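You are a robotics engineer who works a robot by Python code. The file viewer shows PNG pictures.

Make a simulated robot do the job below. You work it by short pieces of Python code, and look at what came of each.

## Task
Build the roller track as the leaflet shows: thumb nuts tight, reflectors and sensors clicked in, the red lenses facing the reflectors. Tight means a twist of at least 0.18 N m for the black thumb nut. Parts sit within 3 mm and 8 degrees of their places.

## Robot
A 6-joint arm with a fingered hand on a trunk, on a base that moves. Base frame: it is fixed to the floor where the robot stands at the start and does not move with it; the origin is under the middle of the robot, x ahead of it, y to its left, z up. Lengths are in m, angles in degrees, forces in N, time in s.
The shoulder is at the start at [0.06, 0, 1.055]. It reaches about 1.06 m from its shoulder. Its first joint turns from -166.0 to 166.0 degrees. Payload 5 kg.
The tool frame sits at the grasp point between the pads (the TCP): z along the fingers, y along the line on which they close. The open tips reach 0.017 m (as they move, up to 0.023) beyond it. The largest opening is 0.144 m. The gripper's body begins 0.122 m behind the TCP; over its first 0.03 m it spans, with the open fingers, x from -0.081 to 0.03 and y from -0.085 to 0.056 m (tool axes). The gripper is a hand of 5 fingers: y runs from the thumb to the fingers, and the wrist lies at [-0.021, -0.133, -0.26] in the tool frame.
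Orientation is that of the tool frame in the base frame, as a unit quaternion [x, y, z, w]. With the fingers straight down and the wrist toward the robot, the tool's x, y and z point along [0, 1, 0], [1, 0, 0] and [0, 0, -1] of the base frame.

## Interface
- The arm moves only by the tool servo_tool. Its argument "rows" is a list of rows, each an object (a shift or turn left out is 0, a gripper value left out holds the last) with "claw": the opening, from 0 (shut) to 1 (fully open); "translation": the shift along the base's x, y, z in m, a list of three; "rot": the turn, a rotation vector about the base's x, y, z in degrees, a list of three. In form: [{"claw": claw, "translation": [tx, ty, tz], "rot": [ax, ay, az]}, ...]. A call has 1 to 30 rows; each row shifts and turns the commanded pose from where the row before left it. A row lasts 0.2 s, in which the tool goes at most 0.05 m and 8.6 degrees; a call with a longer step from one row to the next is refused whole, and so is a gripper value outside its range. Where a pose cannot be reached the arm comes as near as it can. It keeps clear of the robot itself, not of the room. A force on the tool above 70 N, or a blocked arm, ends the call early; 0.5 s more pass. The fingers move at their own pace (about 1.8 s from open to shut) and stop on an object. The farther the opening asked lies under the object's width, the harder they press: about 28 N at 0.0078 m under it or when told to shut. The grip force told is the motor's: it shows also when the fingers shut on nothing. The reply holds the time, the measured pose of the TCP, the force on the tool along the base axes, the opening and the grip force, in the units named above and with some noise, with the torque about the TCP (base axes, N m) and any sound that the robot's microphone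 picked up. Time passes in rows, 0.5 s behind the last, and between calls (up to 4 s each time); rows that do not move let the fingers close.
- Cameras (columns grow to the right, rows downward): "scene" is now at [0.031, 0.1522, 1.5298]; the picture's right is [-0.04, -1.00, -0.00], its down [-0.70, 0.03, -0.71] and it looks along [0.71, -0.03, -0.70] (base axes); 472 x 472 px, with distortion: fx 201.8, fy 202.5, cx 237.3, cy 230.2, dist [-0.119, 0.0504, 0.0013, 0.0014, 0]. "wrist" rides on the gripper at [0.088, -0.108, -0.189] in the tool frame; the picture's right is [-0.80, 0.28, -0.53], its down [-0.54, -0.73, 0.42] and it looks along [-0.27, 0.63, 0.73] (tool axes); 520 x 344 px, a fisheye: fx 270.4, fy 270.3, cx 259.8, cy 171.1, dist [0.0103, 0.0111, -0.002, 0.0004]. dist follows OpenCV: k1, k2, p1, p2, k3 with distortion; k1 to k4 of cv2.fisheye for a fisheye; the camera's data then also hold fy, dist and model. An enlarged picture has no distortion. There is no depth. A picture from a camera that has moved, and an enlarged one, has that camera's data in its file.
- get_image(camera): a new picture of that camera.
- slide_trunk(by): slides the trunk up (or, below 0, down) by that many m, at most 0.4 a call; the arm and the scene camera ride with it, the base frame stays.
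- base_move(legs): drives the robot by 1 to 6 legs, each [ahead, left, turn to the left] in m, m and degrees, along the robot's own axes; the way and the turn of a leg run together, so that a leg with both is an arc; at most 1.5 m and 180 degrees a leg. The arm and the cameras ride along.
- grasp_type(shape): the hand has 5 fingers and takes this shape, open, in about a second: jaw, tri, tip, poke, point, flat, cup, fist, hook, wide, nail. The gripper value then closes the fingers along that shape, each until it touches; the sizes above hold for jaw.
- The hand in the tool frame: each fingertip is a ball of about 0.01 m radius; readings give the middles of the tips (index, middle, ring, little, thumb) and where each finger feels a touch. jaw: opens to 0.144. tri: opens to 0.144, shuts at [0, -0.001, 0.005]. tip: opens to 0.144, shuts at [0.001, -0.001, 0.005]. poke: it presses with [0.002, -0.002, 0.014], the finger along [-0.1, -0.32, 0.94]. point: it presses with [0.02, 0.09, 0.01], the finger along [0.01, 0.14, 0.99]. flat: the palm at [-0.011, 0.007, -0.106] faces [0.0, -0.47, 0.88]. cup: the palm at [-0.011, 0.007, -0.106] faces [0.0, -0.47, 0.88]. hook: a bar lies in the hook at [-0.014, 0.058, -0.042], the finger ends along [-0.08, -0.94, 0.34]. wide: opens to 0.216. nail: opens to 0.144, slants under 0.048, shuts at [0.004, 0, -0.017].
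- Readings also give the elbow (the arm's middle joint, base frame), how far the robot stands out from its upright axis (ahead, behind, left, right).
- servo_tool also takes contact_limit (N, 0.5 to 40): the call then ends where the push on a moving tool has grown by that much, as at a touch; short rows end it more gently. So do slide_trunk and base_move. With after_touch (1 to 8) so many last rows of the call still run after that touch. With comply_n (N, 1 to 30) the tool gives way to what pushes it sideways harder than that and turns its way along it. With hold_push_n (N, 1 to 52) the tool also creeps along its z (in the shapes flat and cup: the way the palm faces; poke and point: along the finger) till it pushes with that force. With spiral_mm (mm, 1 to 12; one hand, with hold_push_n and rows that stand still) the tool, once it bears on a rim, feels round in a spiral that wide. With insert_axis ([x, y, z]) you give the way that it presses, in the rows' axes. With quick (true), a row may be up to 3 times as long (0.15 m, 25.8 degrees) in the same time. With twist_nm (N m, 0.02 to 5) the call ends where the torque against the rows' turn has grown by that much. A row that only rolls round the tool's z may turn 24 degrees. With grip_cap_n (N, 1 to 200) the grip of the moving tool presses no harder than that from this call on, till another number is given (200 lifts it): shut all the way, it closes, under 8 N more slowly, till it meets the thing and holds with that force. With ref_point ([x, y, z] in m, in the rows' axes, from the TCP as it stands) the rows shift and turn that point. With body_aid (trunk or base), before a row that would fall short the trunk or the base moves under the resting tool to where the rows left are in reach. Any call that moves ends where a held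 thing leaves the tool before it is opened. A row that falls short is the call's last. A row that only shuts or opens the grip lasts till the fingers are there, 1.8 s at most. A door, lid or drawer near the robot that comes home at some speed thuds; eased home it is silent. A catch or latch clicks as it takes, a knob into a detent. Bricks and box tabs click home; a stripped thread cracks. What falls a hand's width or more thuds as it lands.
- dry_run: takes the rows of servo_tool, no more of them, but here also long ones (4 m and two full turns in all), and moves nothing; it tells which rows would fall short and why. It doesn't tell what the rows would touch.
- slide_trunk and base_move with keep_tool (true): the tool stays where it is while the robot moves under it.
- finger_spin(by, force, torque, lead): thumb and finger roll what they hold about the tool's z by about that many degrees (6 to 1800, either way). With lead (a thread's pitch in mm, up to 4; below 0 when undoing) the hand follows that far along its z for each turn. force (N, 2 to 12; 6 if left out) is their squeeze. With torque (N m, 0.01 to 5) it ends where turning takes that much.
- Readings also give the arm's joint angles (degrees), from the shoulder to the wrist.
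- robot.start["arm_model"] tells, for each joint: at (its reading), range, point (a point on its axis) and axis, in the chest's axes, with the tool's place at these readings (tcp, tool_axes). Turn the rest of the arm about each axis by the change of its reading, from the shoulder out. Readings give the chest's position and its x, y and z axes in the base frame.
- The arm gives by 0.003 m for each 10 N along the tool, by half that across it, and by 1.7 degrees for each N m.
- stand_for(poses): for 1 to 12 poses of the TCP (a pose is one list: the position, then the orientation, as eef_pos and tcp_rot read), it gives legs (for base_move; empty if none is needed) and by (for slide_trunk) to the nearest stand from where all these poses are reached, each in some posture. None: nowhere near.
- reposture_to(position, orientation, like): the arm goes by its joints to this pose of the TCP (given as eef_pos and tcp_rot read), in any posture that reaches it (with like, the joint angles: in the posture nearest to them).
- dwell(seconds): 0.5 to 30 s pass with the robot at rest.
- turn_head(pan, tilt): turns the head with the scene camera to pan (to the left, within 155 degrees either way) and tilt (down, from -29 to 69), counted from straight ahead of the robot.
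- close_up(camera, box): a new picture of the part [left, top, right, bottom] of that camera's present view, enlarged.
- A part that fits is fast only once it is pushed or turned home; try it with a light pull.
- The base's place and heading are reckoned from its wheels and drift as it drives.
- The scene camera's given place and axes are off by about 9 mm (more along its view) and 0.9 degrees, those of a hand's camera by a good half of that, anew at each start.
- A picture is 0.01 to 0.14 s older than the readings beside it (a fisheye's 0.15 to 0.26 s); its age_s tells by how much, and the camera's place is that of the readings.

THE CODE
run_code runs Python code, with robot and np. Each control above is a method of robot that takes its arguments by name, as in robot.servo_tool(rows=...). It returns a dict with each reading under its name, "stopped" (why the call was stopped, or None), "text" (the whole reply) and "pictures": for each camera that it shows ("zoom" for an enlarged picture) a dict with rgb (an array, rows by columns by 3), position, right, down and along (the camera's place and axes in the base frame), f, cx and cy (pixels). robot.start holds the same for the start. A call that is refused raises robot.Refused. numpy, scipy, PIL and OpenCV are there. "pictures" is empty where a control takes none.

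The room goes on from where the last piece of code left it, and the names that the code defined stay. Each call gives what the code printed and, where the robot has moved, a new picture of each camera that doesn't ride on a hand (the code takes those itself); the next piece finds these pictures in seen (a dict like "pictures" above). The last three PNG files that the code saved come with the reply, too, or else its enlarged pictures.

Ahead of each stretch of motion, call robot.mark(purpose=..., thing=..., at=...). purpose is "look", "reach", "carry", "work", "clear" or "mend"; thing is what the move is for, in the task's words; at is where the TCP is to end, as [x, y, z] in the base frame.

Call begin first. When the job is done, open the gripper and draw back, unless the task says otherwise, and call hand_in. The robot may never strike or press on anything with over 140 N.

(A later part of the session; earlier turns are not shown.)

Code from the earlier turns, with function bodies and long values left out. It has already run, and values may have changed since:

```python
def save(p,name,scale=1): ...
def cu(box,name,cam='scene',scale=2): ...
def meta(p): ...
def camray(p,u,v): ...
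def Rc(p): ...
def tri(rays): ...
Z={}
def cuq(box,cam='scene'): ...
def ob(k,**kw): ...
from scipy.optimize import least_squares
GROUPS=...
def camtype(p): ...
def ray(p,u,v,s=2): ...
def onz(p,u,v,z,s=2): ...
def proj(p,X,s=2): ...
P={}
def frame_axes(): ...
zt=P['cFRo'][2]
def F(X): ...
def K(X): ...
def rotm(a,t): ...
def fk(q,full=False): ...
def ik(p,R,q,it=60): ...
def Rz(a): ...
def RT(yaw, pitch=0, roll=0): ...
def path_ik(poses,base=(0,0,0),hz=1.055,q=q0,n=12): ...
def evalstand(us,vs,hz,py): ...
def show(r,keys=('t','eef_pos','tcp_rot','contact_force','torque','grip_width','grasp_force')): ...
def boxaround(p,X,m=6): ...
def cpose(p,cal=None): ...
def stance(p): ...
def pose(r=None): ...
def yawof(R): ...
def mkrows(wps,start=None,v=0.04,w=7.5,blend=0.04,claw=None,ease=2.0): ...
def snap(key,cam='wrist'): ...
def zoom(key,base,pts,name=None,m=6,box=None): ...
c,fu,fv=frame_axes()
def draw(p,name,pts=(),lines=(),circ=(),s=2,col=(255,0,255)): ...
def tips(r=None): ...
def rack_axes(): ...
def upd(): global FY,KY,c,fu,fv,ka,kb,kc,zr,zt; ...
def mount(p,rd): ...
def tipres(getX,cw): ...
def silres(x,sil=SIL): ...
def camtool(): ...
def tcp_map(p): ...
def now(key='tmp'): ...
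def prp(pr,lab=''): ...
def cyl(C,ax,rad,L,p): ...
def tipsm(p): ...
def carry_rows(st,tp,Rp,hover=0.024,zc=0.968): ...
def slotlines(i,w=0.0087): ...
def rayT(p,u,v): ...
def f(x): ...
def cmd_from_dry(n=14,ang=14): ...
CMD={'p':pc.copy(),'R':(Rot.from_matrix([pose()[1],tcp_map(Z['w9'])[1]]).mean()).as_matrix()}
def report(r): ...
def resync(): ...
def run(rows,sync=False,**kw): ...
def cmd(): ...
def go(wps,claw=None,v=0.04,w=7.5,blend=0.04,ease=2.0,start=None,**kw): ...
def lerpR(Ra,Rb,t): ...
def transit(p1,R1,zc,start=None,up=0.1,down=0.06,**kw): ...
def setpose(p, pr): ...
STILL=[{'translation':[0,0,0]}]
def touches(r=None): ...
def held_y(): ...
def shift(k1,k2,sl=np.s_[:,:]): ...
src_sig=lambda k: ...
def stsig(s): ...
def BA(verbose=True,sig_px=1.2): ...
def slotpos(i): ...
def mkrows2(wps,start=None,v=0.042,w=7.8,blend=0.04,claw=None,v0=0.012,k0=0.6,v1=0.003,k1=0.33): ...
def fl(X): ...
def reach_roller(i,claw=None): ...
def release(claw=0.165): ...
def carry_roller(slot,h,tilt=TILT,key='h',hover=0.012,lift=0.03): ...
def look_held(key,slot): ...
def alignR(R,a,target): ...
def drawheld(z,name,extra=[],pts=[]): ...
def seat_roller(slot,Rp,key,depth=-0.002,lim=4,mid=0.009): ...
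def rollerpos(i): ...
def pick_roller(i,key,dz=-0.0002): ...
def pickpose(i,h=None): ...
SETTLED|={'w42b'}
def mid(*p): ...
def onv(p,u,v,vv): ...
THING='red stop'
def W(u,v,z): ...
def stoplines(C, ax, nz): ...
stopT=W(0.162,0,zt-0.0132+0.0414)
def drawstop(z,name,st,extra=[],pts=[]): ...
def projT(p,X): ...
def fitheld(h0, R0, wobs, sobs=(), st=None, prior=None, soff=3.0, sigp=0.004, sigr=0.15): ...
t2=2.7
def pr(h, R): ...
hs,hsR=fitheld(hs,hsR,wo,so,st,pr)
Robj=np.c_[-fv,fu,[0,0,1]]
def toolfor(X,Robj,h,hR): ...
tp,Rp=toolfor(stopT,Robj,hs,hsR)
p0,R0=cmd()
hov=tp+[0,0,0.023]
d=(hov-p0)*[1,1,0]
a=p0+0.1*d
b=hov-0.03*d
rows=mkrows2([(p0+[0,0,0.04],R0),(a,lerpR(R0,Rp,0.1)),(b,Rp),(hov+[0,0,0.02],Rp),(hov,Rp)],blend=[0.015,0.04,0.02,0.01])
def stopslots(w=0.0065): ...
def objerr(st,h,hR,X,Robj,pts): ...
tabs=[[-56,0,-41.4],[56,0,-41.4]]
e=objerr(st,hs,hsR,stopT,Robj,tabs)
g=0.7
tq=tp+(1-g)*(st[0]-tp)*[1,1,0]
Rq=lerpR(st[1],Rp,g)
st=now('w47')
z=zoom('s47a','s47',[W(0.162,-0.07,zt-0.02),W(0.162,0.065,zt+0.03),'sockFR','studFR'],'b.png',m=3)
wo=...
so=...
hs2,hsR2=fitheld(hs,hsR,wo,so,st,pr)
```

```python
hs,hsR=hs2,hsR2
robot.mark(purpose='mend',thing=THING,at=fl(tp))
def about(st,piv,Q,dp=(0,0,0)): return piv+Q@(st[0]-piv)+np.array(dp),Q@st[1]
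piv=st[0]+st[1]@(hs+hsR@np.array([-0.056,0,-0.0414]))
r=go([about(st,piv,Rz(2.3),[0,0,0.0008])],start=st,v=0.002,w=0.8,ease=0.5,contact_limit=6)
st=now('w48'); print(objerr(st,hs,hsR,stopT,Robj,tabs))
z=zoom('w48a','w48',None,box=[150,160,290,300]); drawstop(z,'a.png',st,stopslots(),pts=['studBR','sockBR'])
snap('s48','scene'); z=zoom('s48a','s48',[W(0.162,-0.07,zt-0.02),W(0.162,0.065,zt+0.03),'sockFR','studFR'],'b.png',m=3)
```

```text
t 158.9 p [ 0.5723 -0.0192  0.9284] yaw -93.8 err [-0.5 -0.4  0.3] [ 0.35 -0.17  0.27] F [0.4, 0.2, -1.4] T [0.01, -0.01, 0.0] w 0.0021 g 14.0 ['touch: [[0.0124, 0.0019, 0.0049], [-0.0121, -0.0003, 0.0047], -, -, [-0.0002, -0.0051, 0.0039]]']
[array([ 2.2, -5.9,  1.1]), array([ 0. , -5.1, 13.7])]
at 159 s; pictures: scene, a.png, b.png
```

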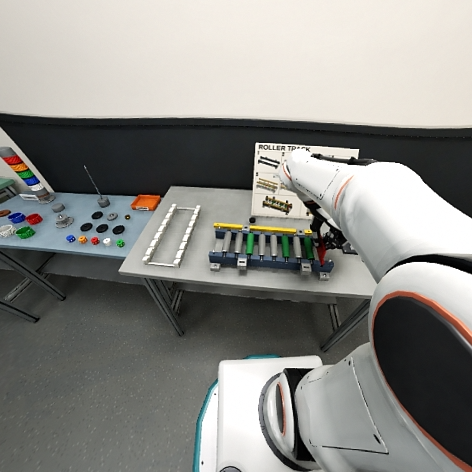

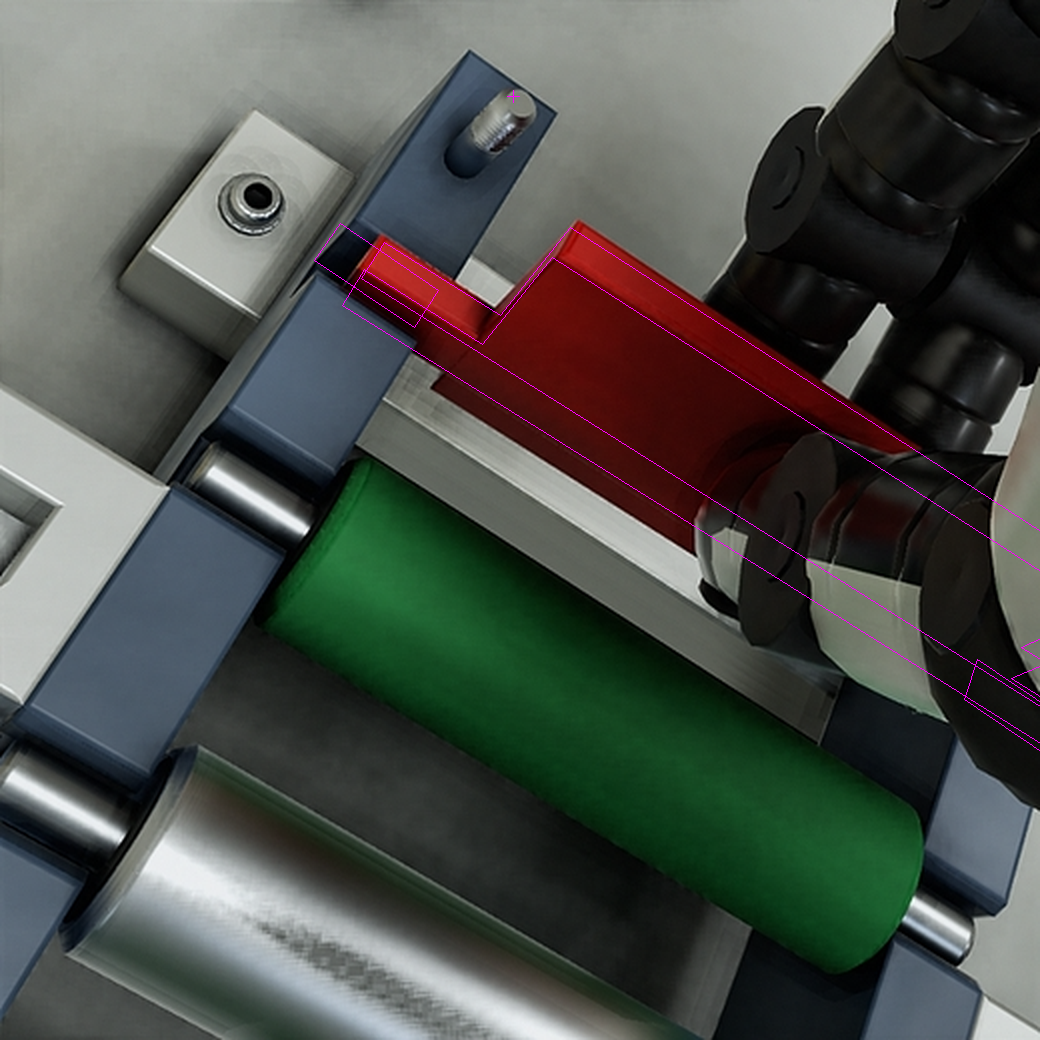

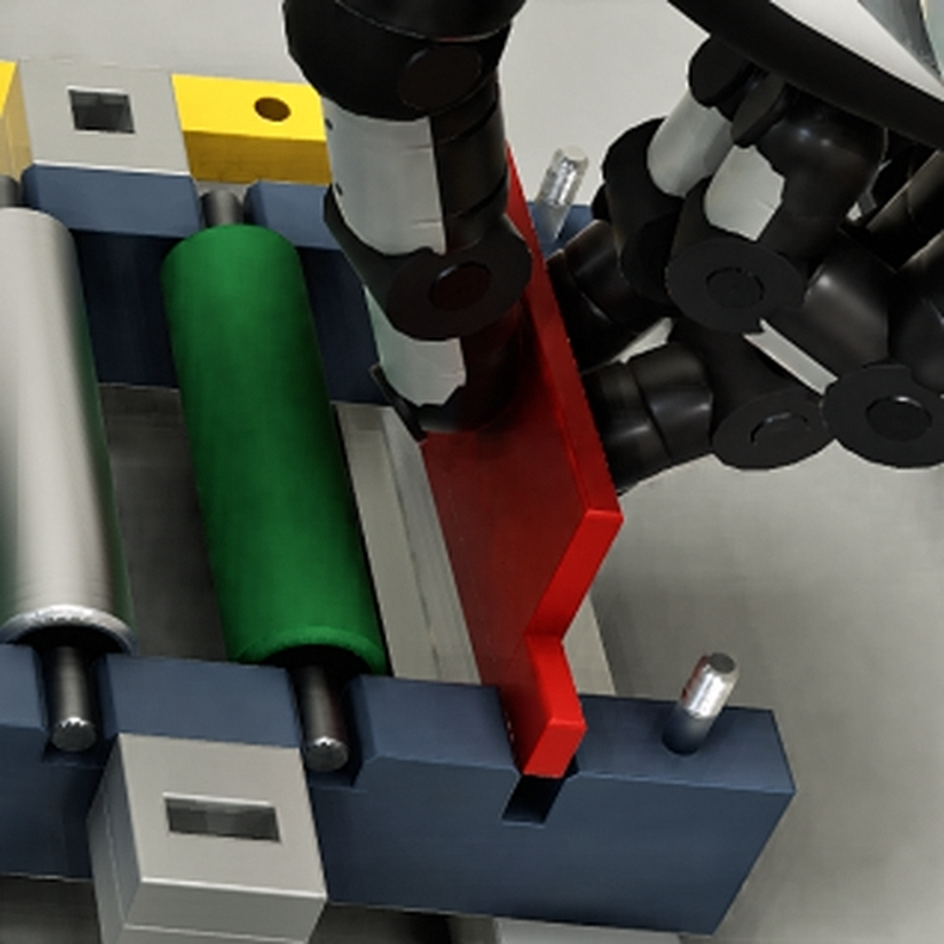

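```python
robot.mark(purpose='work',thing=THING,at=fl(tp))
Ro=st[1]@hsR; a=Ro[:,0]; ang=np.arcsin(a[2]); ax=np.cross([0,0,1],a); ax/=np.linalg.norm(ax); Q=rotm(ax,ang); print(np.degrees(ang),Q@a)
top=st[0]+st[1]@hs; e=F(top)-F(stopT); print(e)
t1=about(st,top,Q,-fv*e[1]/1000*0.6+[0,0,-0.0055]); t2_=(t1[0]+[0,0,-e[2]/1000+0.0055-0.0015],t1[1])
r=go([t1,t2_],start=st,v=0.002,w=1.5,blend=0.001,ease=0.3,contact_limit=7)
st=now('w49'); print(objerr(st,hs,hsR,stopT,Robj,tabs+[[0,0,0]]))
z=zoom('w49a','w49',None,box=[150,160,290,300]); draw(z,'a.png',lines=stoplines(stopT,-fv,np.array([0,0,1.])),pts=['studBR','sockBR'])
snap('s49','scene'); z=zoom('s49a','s49',[W(0.162,-0.07,zt-0.02),W(0.162,0.065,zt+0.03),'sockFR','studFR'],m=3); draw(z,'b.png',lines=stoplines(stopT,-fv,np.array([0,0,1.])),pts=['studFR','sockFR'])
```

```text
6.4309607351314995 [-0.9873  0.1587 -0.    ]
[ 1.2973 -0.8718  7.1349]
t 160.7 p [ 0.5737 -0.0194  0.9216] yaw -93.8 err [-0.5 -0.4  2.1] [ 0.1  -0.2   0.25] F [0.7, 0.2, 0.6] T [0.02, 0.03, -0.02] w 0.0018 g 13.7 ['touch: [[0.0126, 0.0022, 0.0048], [-0.0114, 0.0005, 0.0048], -, -, [-0.0004, -0.005, 0.0042]]']
[array([2.9, 1.5, 1.3]), array([0.2, 1.6, 1.1]), array([1.5, 1.5, 1.2])]
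at 161 s; pictures: scene, a.png, b.png
```

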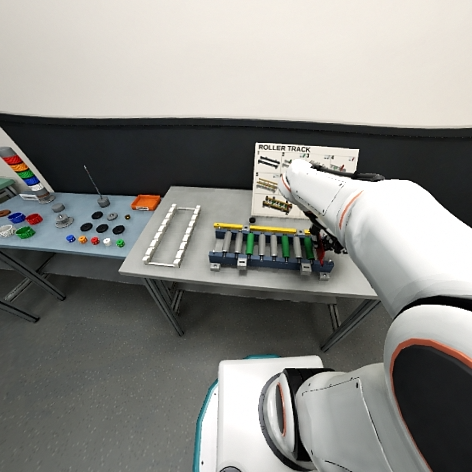

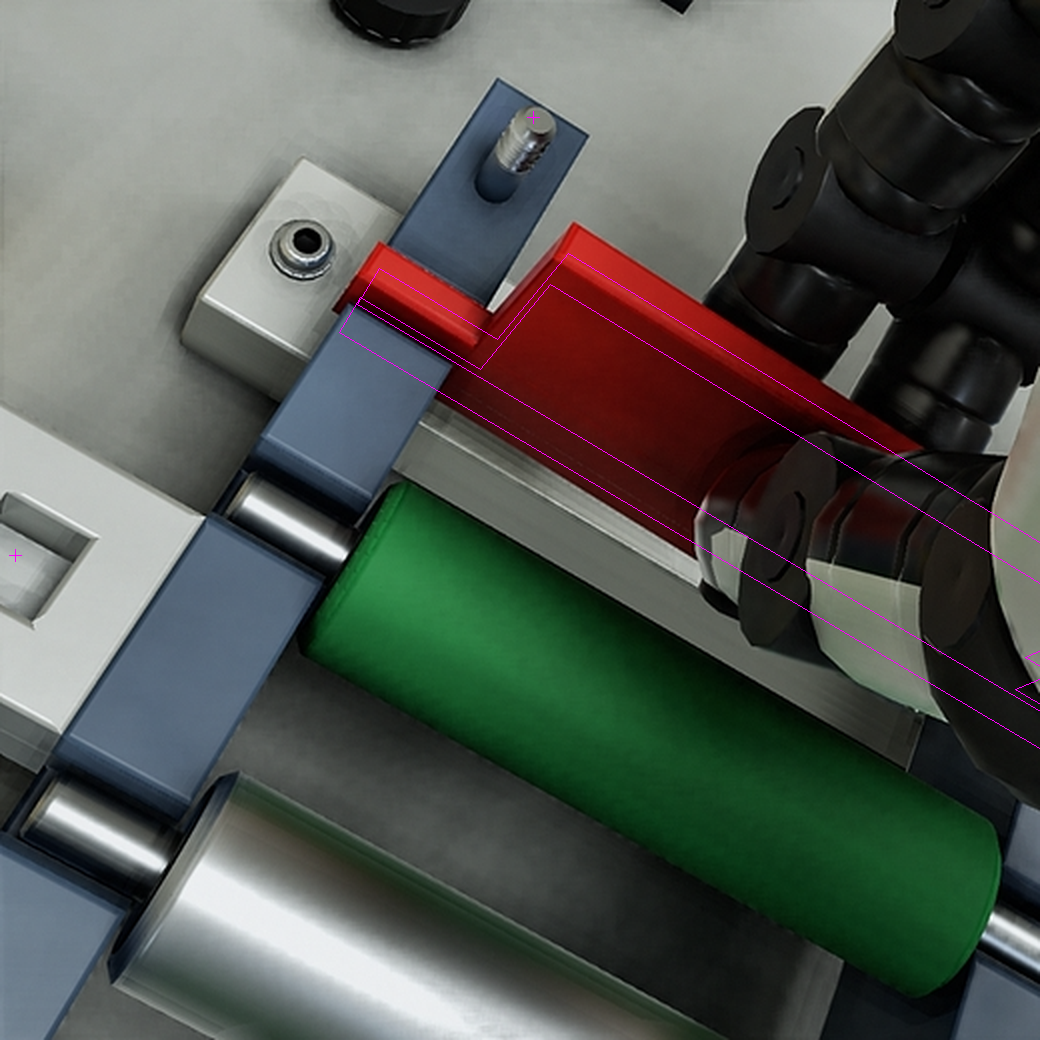

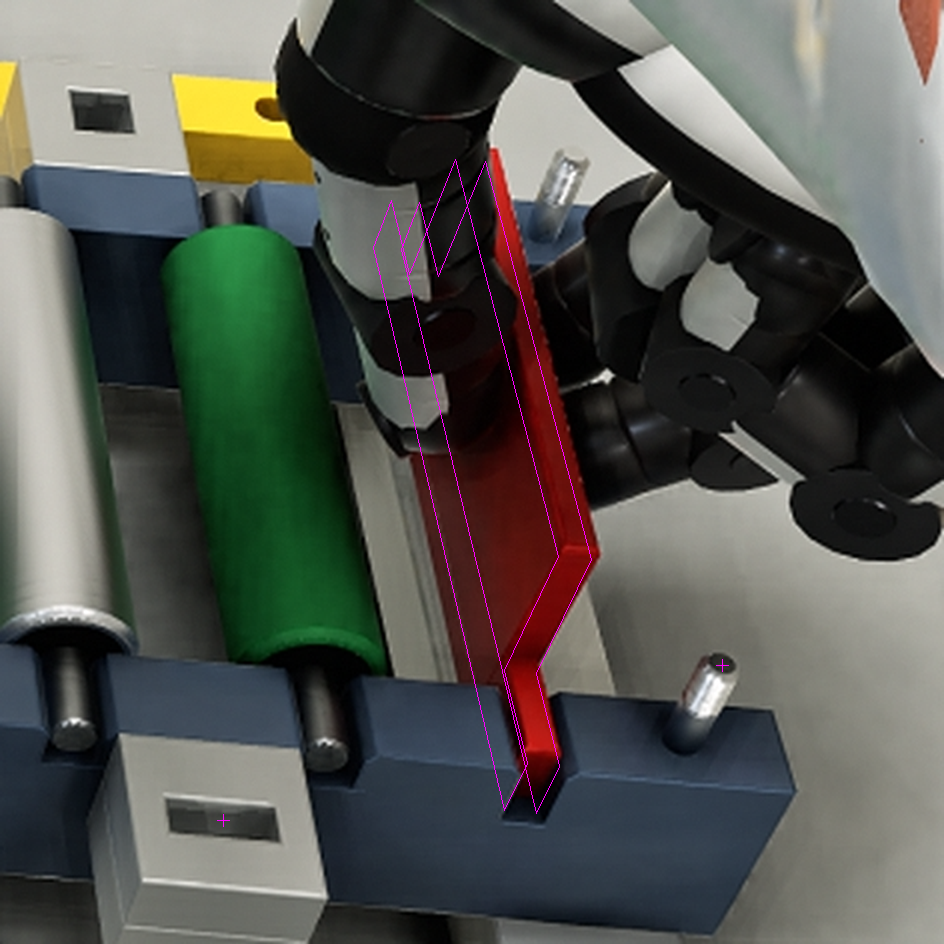

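```python
r=go([(st[0]-0.0008*fv+[0,0,-0.0035],st[1])],start=st,v=0.0015,ease=0.2,contact_limit=5)
st=now(); print(objerr(st,hs,hsR,stopT,Robj,tabs+[[0,0,0]]))
release(0.1)
st=now('w50')
z=zoom('w50a','w50',None,box=[150,160,290,300]); draw(z,'a.png',lines=stoplines(stopT,-fv,np.array([0,0,1.])),pts=['studBR','sockBR'])
snap('s50','scene'); z=zoom('s50a','s50',[W(0.162,-0.07,zt-0.02),W(0.162,0.065,zt+0.03),'sockFR','studFR'],m=3); draw(z,'b.png',lines=stoplines(stopT,-fv,np.array([0,0,1.])),pts=['studFR','sockFR'])
```

```text
t 161.9 p [ 0.5742 -0.0207  0.9182] yaw -93.8 err [ 0.2 -1.8 -1.3] [ 0.1  -0.2   0.25] F [-0.4, 0.5, 2.4] T [-0.02, 0.09, 0.0] w 0.0015 g 14.3 ['touch: [[0.0131, 0.0024, 0.0048], [-0.0105, 0.0007, 0.005], -, -, [-0.0002, -0.0049, 0.0037]]', "stopped in row 3: the force on the tool changed by as much as was asked; the commanded pose now lies on the row's line, as far along as the tool got"]
[array([ 3.2,  1.8, -0.2]), array([ 0.6,  1.8, -0.3]), array([ 1.9,  1.8, -0.2])]
t 163.6 p [ 0.5744 -0.0207  0.9178] yaw -93.8 err [ 0.4 -1.8 -1.7] [ 0.1  -0.2   0.25] F [1.0, -1.3, 0.1] T [0.03, 0.03, 0.02] w 0.0142 g 0.0 ['mean force: [-0.09, 0.14, 0.47]']
at 164 s; pictures: scene, a.png, b.png
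```

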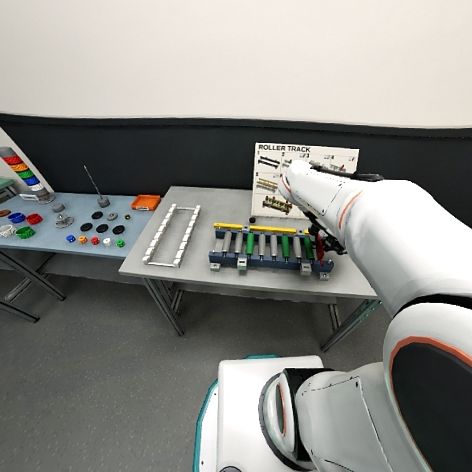

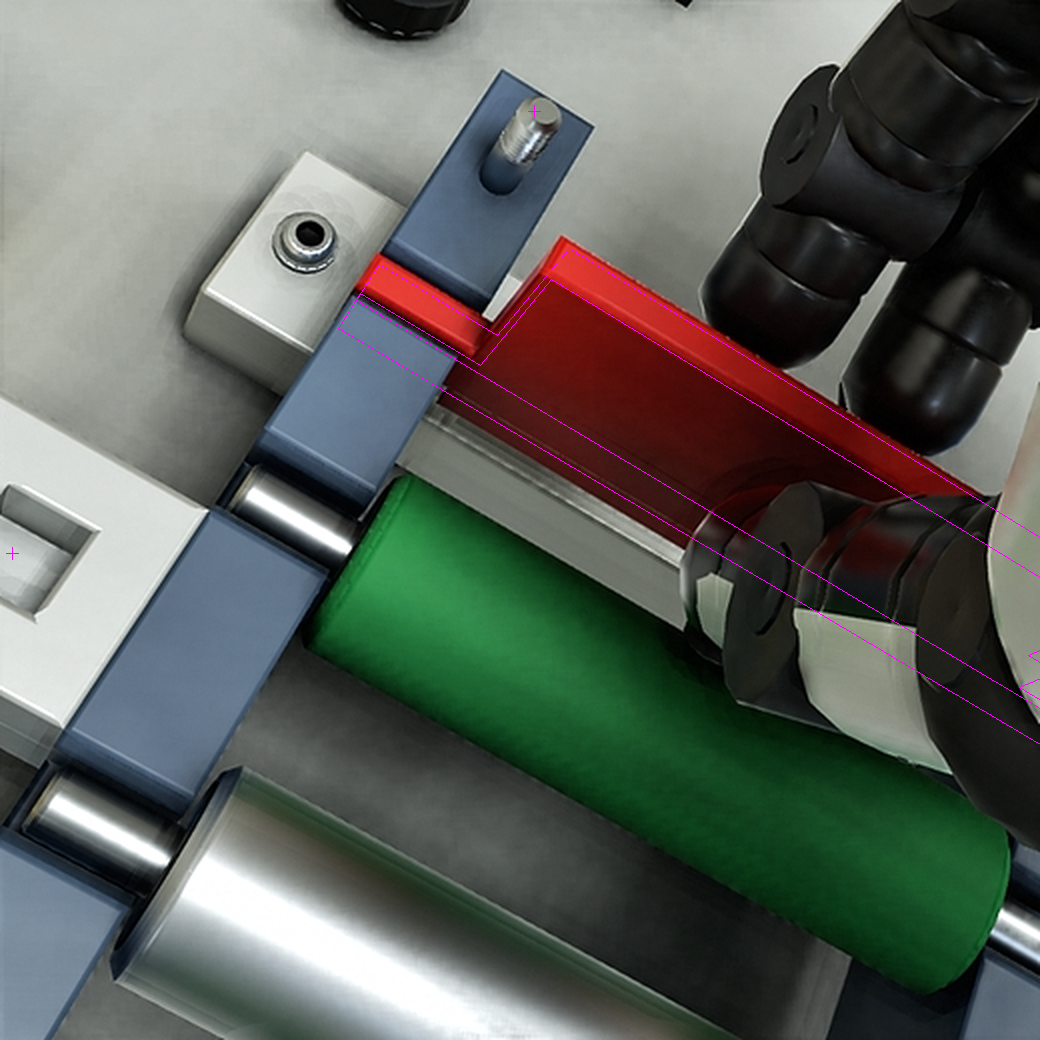

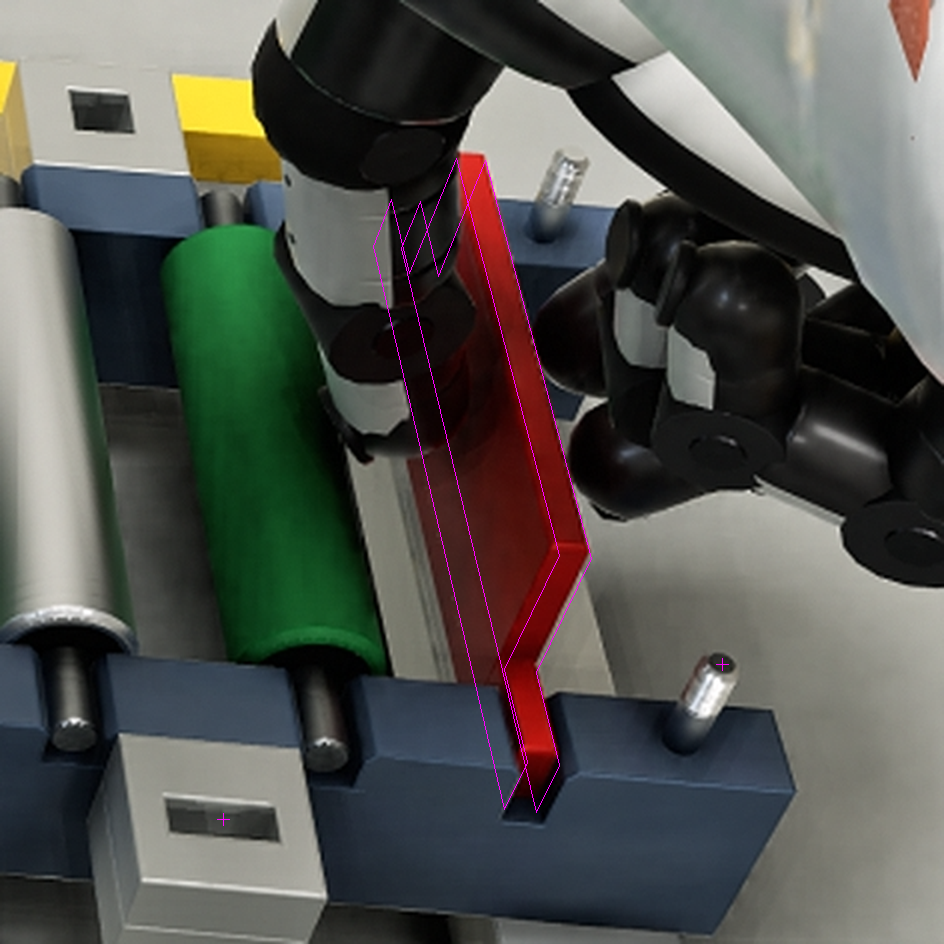

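```python
def refine(keys,obs,sp=0.002,sr=0.002,show=True):
    # adjusts the stance of the pictures in keys from landmark clicks (key,point,u,v)
    ks=[k for k,p in Z.items() if stance(p)==stance(Z[keys])]
    def f(x):
        for k in ks: Z[k]['adj']=x
        out=[(proj(Z[k],np.array(P[n] if isinstance(n,str) else n))-[u,v])/1.5 for k,n,u,v in obs]
        return np.r_[np.ravel(out),x[:3]/sr,x[3:]/sp]
    s=least_squares(f,np.zeros(6),x_scale=0.001); f(s.x)
    if show: print('adj',np.round(np.degrees(s.x[:3]),2),np.round(s.x[3:]*1000,1),'res',np.round(s.fun[:-6]*1.5,1))
refine('w50',[('w50a','cBRo',502,70),('w50a','cBRi',594,127),('w50a','studBR',543,112),('w50a',W(0.110+0.0145,0.0643,zt),208,507)][:3])
refine('s50',[('s50a','studFR',722,662),('s50a','cFRo',795,790),('s50a','cFRi',774,711),('s50a','sockFR',222,819),('s50a','sockBR',102,110),('s50a','studBR',575,153)])
def onu(p,u,v,uu):
    o,d=ray(p,u,v); return o+d*(uu-(o-c)@fu)/(d@fu)
print('back top corner',F(tri([ray(Z['w50a'],562,237),ray(Z['s50a'],485,155)])[0]),tri([ray(Z['w50a'],562,237),ray(Z['s50a'],485,155)])[1])
for zz in (0.9275,0.9285): print(zz,F(onz(Z['w50a'],562,237,zz)),F(onz(Z['s50a'],485,155,zz)),F(onz(Z['s50a'],589,545,zz)))
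print('tab ends',F(onz(Z['w50a'],380,255,zt-0.0008)),F(onz(Z['s50a'],556,752,zt-0.0008)),F(onz(Z['w50a'],470,355,zt-0.0008)),F(onz(Z['s50a'],538,665,zt-0.0008)))
```

```text
adj [ 0.01  0.01 -0.03] [ 0.9  0.1 -0.6] res [ 1.8 -0.2 -0.2  1.4 -1.5 -1. ]
adj [-0.    0.01 -0.02] [ 0.2 -0.3 -0.4] res [-0.7  1.5  0.9  0.5 -0.2 -1.1  0.1 -0.9  0.1  0.5 -0.1 -0.4]
back top corner [165.3455  46.1712  27.1087] [np.float64(3.124071379544165e-05), np.float64(3.1240713795394406e-05)]
0.9275 [165.2499  46.1902  27.3276] [165.2072  45.9207  27.3276] [165.1607 -40.876   27.3276]
0.9285 [164.6473  46.2691  28.3276] [164.7321  44.8666  28.3276] [164.6857 -41.7503  28.3276]
tab ends [165.1511  63.8403  -0.8   ] [164.6191 -60.0719  -0.8   ] [159.3927  46.742   -0.8   ] [165.1891 -42.7239  -0.8   ]
at 164 s; pictures: none, as the robot has not moved
```

```python
robot.mark(purpose='mend',thing=THING,at=fl(CMD['p']-0.0022*fv))
r=run([{'claw':0.0}],grip_cap_n=14)
s0_=now(); r=go([(CMD['p']-0.0022*fv+[0,0,0.0003],None)],v=0.001,ease=0.1,contact_limit=8); s1_=now(); print(F(s1_[0])-F(s0_[0]))
snap('s51','scene'); z=zoom('s51a','s51',[W(0.162,-0.07,zt-0.02),W(0.162,0.065,zt+0.03),'sockFR','studFR'],m=3); draw(z,'b.png',lines=stoplines(stopT,-fv,np.array([0,0,1.])),pts=['studFR','sockFR'])
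```

```text
t 165.1 p [ 0.5748 -0.0193  0.9183] yaw -93.8 err [ 0.8 -0.4 -1.2] [ 0.1  -0.2   0.25] F [0.2, 2.4, -0.4] T [-0.03, 0.01, 0.0] w 0.0021 g 14.6 ['mean force: [-0.03, 0.96, 0.51]', 'touch: [[0.0134, 0.0028, 0.0049], [-0.0118, 0.0014, 0.0041], -, -, [0.0001, -0.0047, 0.005]]']
t 165.9 p [ 0.5735 -0.0202  0.9186] yaw -93.8 err [ 1.7 -1.6 -1.2] [ 0.1  -0.2   0.25] F [1.4, 0.0, 0.2] T [-0.02, 0.01, -0.03] w 0.0014 g 13.9 ['touch: [[0.013, 0.0031, 0.0055], [-0.0116, 0.0028, 0.0044], -, -, [-0.001, -0.0041, 0.0057]]']
[-0.5244 -1.5275  0.6814]
at 166 s; pictures: scene, b.png
```

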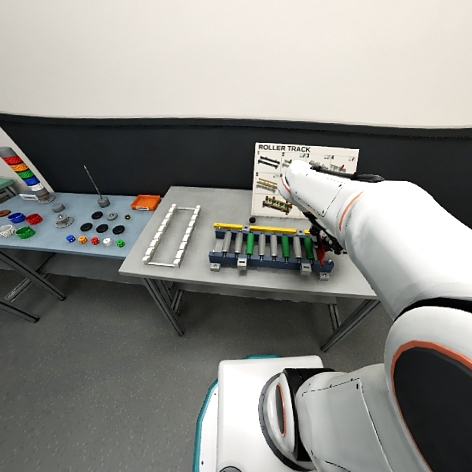

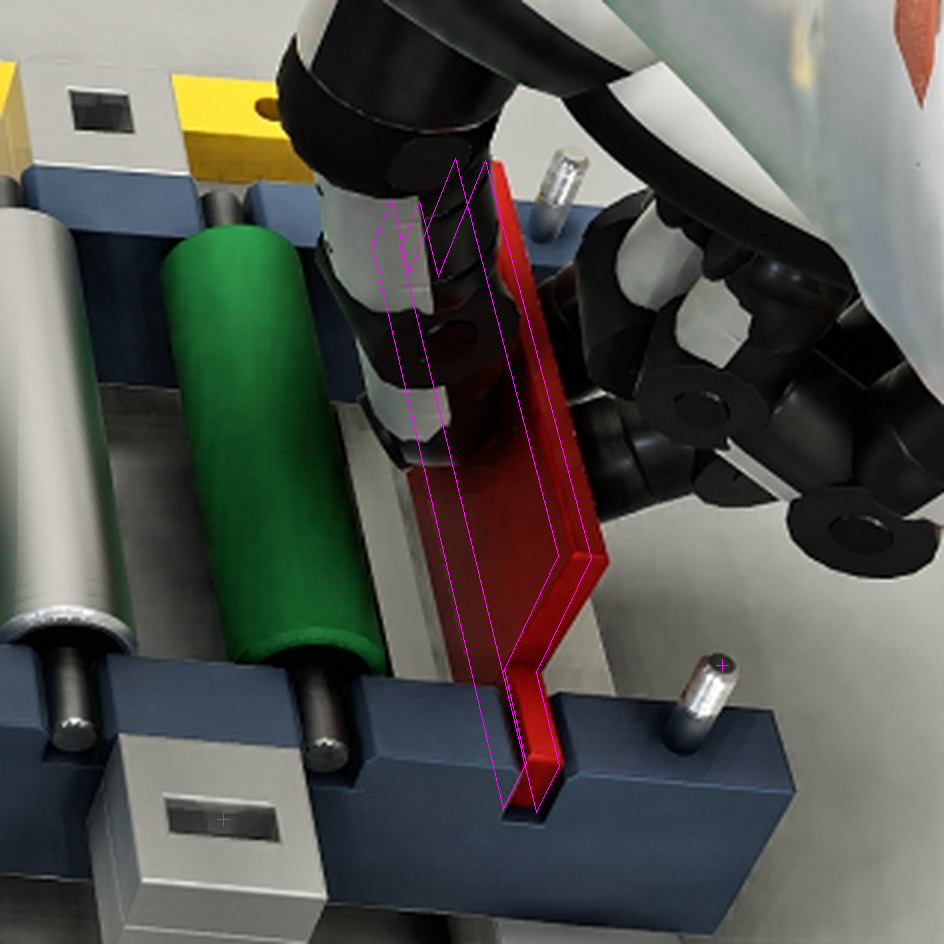

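```python
release(0.1)
SETTLED|={'w43b'}
ob('w43b',r1holeR=(623,228),studBR=(295,467),cBRo=(505,518),cBRi=(403,619),nutA=(861,577),trayscrew=(913,868))
ob('w43c',nutA=(137,235),trayscrew=(206,629),senL=mid((621,231),(733,290),(700,381),(582,322)),senR=mid((879,366),(977,416),(961,510),(856,460)),refL=mid((478,533),(627,598),(591,696),(432,632)),refR=mid((791,670),(920,728),(896,823),(759,764)))
ob('w43a',redTL=(350,384))
GROUPS['nut']=['nutA','nutB','nutC','nutD']
BA(False); upd()
for n in ['senL','senR','refL','refR','nutA','nutB','nutC','nutD','r1holeL','r1holeR','r2holeN','r2holeF','footR']: print(n,P[n],np.round(F(P[n]),1))
THING='yellow rail'
rc=(P['r1holeL']+P['r1holeR'])/2; ra=P['r1holeR']-P['r1holeL']; ra/=np.linalg.norm(ra); rn=np.cross([0,0,1],ra); RY=np.degrees(np.arctan2(rn[1],rn[0]))
ZT=0.8415
Rr=RT(RY,0); pp=rc-0.010*ra; pp[2]=ZT+0.0155
robot.mark(purpose='reach',thing=THING,at=fl(pp))
p0,R0=cmd(); hov=pp+[0,0,0.018]; d=(hov-p0)*[1,1,0]
a=p0+0.08*d; a[2]=0.962; b=hov-0.06*d; b[2]=0.945
rows=mkrows2([(p0+[0,0,0.03],R0),(a,lerpR(R0,Rr,0.08)),(b,Rr),(hov+[0,0,0.03],Rr),(hov,Rr)],blend=[0.012,0.04,0.03,0.015]); rows[4]['claw']=0.185
print(robot.dry_run(rows=rows)['text'][:60])
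r=run(rows+STILL+STILL); print(r['fingertips'],r['joint angles'])
st=now('w52'); print(np.round(F(st[0])-F(pp),1),yawof(st[1])-RY)
def raillines(C,ax,nz,H=0.012):
    n=np.cross(nz,ax); out=[[C+ax*a*0.2+n*b*0.008 for a,b in [(-1,-1),(-1,1),(1,1),(1,-1),(-1,-1)]],[C+ax*a*0.2-n*0.008-nz*H for a in (-1,1)]]
    for sg in(1,-1): out.append([C+sg*ax*0.1844+0.0036*(np.cos(t)*ax+np.sin(t)*n) for t in np.linspace(0,2*np.pi,20)])
    return out
UP=np.array([0,0,1.])
save(Z['w52'],'a.png',2)
z=zoom('w52a','w52',None,box=[160,140,330,310]); draw(z,'b.png',lines=raillines(rc,ra,UP))
snap('s52','scene'); z=zoom('s52a','s52',[pp+0.08*fu,pp-0.08*fu+[0,0,0.06],pp-0.1*fv],'c.png',m=3)
```

```text
t 167.6 p [ 0.5735 -0.0202  0.9188] yaw -93.8 err [ 1.7 -1.6 -1. ] [ 0.1  -0.2   0.25] F [0.1, -0.3, 0.0] T [-0.02, 0.02, -0.06] w 0.0133 g 0.1 ['mean force: [0.17, 0.28, -0.16]']
rms px 0.8372296507461352 EP [array([-2.1034,  1.5919,  0.2837])]
s [ 0.6305 -0.0409 -0.0861] [14.5602 -1.5628 14.9527]
w [-0.1804 -0.047   0.4286] [-1.4382  0.8614  0.8377]
sd w [0.0528 0.0554 0.0523] [0.4148 0.3884 0.6075]
  big ('nutB', 's2L', 766, 97) [1.0873 3.4115]
  big ('nutA', 'w42b', 423, 727) [2.5923 5.113 ]
frame [0.5957 0.144  0.9204] -8.019226296977315 0.9005135222758485 rack [0.7215 0.4996 0.8664] -7.998158724498324
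senL [ 0.6507 -0.182   0.8991] [315.1  99.9  -1.5]
senR [ 0.6437 -0.2317  0.899 ] [365.3  99.9  -1.5]
refL [ 0.6081 -0.1758  0.8988] [314.9  56.9  -1.8]
refR [ 0.6012 -0.2254  0.8988] [365.   56.9  -1.7]
nutA [ 0.6504 -0.1104  0.8547] [244.3  89.7 -45.8]
nutB [0.7834 0.1877 0.8546] [-69.5 179.8 -45.9]
nutC [ 0.8531 -0.2799  0.8547] [383.8 314.  -45.9]
nutD [ 0.9088 -0.3     0.8547] [395.9 372.  -45.8]
r1holeL [0.7574 0.3315 0.8545] [-208.2  134.   -46.1]
r1holeR [ 0.7043 -0.0328  0.8544] [159.9 132.2 -46.1]
r2holeN [ 0.5073 -0.2939  0.8545] [445.9 -26.5 -46. ]
r2holeF [ 0.8709 -0.3522  0.8545] [453.  341.7 -46. ]
footR [ 0.4852 -0.0382  0.8419] [195.8 -84.  -58.6]
every row is in reach
fingertips at the last pose, as now be
t 172.2 p [0.7331 0.16   0.8736] yaw -8.0 err [ 0.8  0.8 -1.4] [ 0.07 -0.09  0.26] F [-0.9, -0.2, -0.2] T [0.01, 0.02, -0.02] w 0.0253 g 0.0 ['mean force: [-0.06, -0.05, 0.06]']
[[0.0123, 0.023, 0.0054], [-0.0121, 0.0232, 0.005], [-0.0349, -0.01, -0.078], [-0.0521, -0.0114, -0.0886], [0.0006, -0.0239, 0.0045]] [-2.8, 2.3, 0.0, 116.4, -22.8, 29.6, 15.3]
[-2.1 -0.3 16. ] 0.12749964661807134
at 172 s; pictures: scene, a.png, b.png, c.png
```

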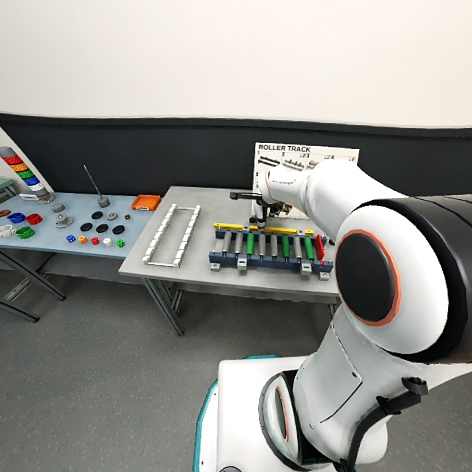

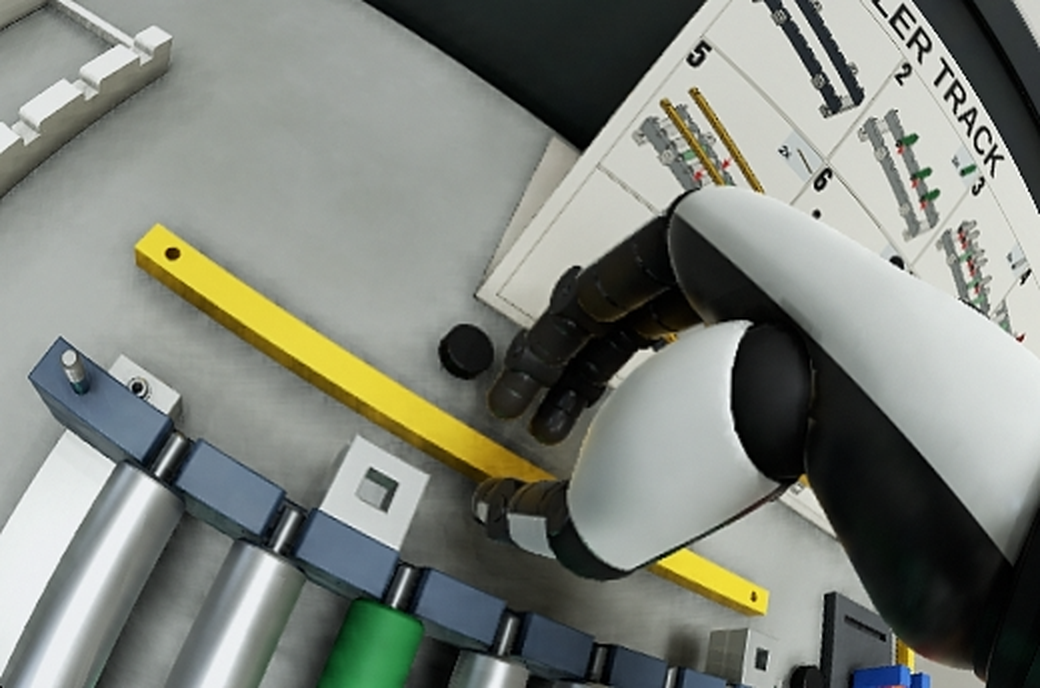

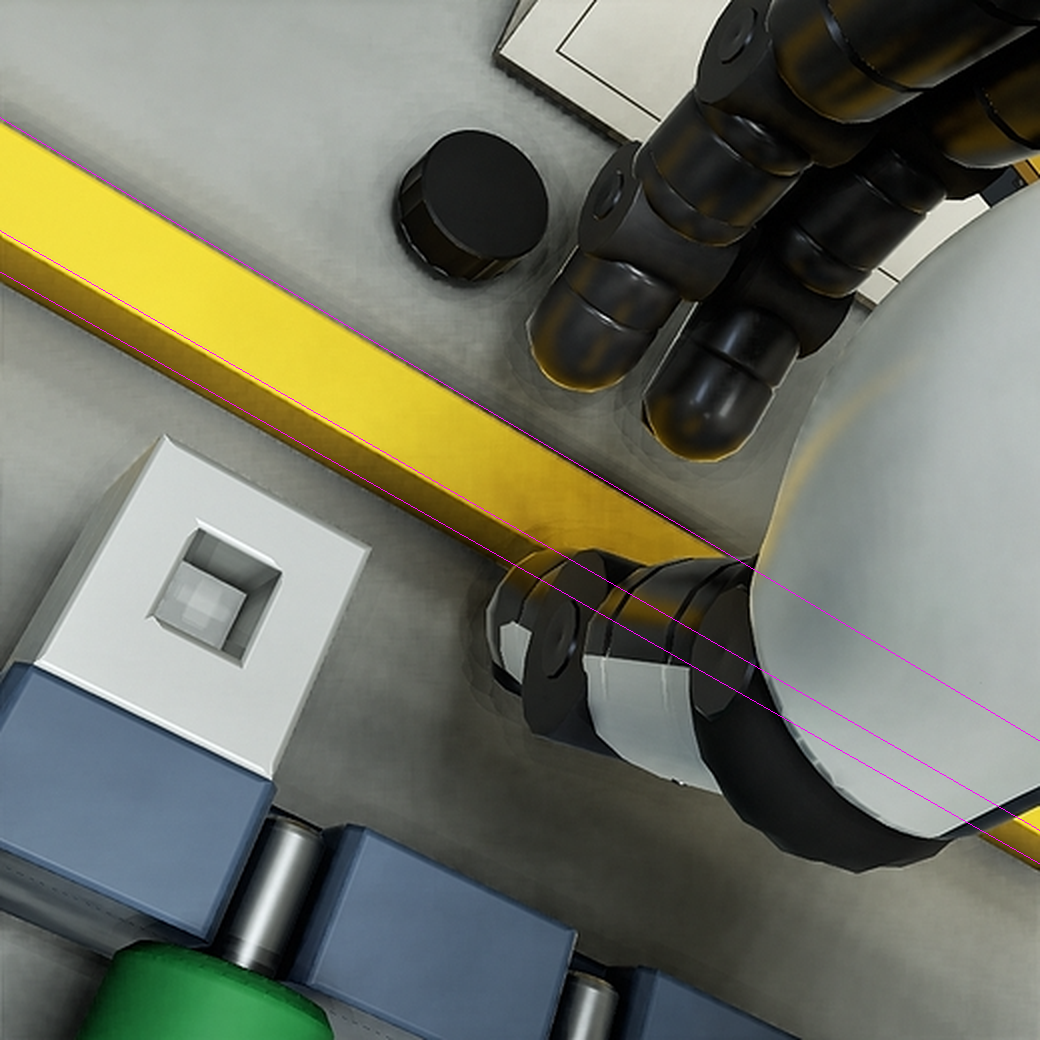

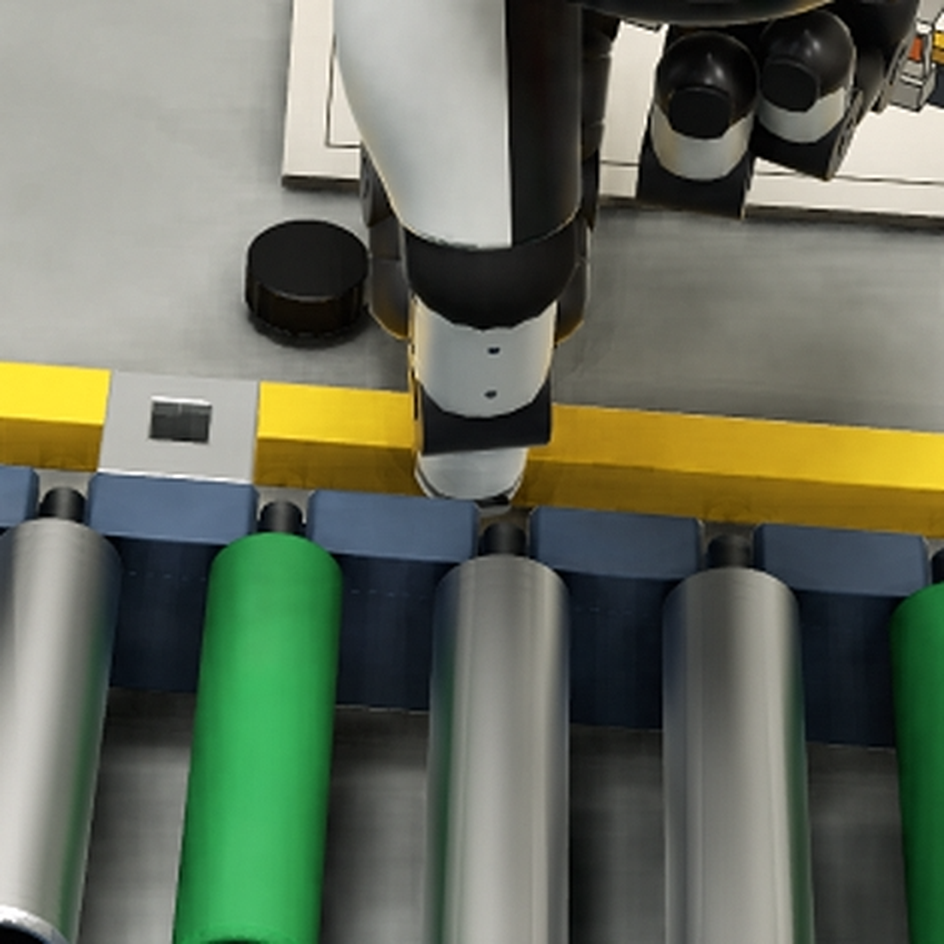

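```python
tq=pp+0.4*(st[0]-pp)*[1,1,0]
r=go([(tq+[0,0,0.006],st[1]),(tq+[0,0,-0.004],st[1])],start=st,v=0.005,blend=0.002,ease=0.3,contact_limit=3)
st=now(); print(np.round(F(st[0])-F(pp),1),st[0][2]-ZT)
r=run([{'claw':0.0}],grip_cap_n=16); print(r['fingertips'])
st=now('w53'); print(np.round(F(st[0])-F(pp),1))
hr=st[1].T@(rc-st[0]); hrR=st[1].T@np.c_[ra,rn,UP]; print(hr,hrR)
def drawrail(z,name,st,extra=[],pts=[]): return draw(z,name,lines=raillines(st[0]+st[1]@hr,st[1]@hrR[:,0],st[1]@hrR[:,2])+extra,pts=pts)
BOXL=[55,80,125,150]; BOXR=[345,260,415,330]
z=zoom('w53a','w53',None,box=[180,170,300,290]); drawrail(z,'a.png',st)
z=zoom('w53L','w53',None,box=BOXL); drawrail(z,'b.png',st); z=zoom('w53R','w53',None,box=BOXR); drawrail(z,'c.png',st)
```

```text
t 173.9 p [0.7318 0.1588 0.8575] yaw -8.0 err [-0.6  0.9 -1.3] [ 0.07 -0.09  0.26] F [0.1, -0.4, 0.1] T [-0.03, 0.0, 0.01] w 0.0255 g 0.1 ['touch: [-, -, -, -, [0.0049, -0.029, 0.0183]]', "stopped in row 5: the force on the tool changed by as much as was asked; the commanded pose now lies on the row's line, as far along as the tool got"]
[0.6 0.5 1.1] 0.01660295118219357
t 175.0 p [0.7313 0.1592 0.8573] yaw -8.0 err [-1.1  1.3 -1.5] [ 0.07 -0.09  0.26] F [-0.3, 0.9, -0.6] T [0.01, -0.01, 0.01] w 0.0111 g 15.9 ['mean force: [-0.25, -0.17, 0.65]', 'touch: [[0.0127, 0.0073, 0.0054], [-0.0126, 0.0079, 0.0047], -, -, [-0.0007, -0.0082, 0.0045]]']
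[[0.0122, 0.016, 0.0057], [-0.011, 0.016, 0.0048], [-0.0349, -0.0102, -0.0822], [-0.0511, -0.0109, -0.0912], [0.0001, -0.0162, 0.004]]
[-0.6  0.1  1.3]
[-0.0107 -0.0002  0.0038] [[-1.     -0.0011  0.0032]
 [-0.0011  1.      0.0025]
 [-0.0031  0.0025 -1.    ]]
at 175 s; pictures: scene, a.png, b.png, c.png
```

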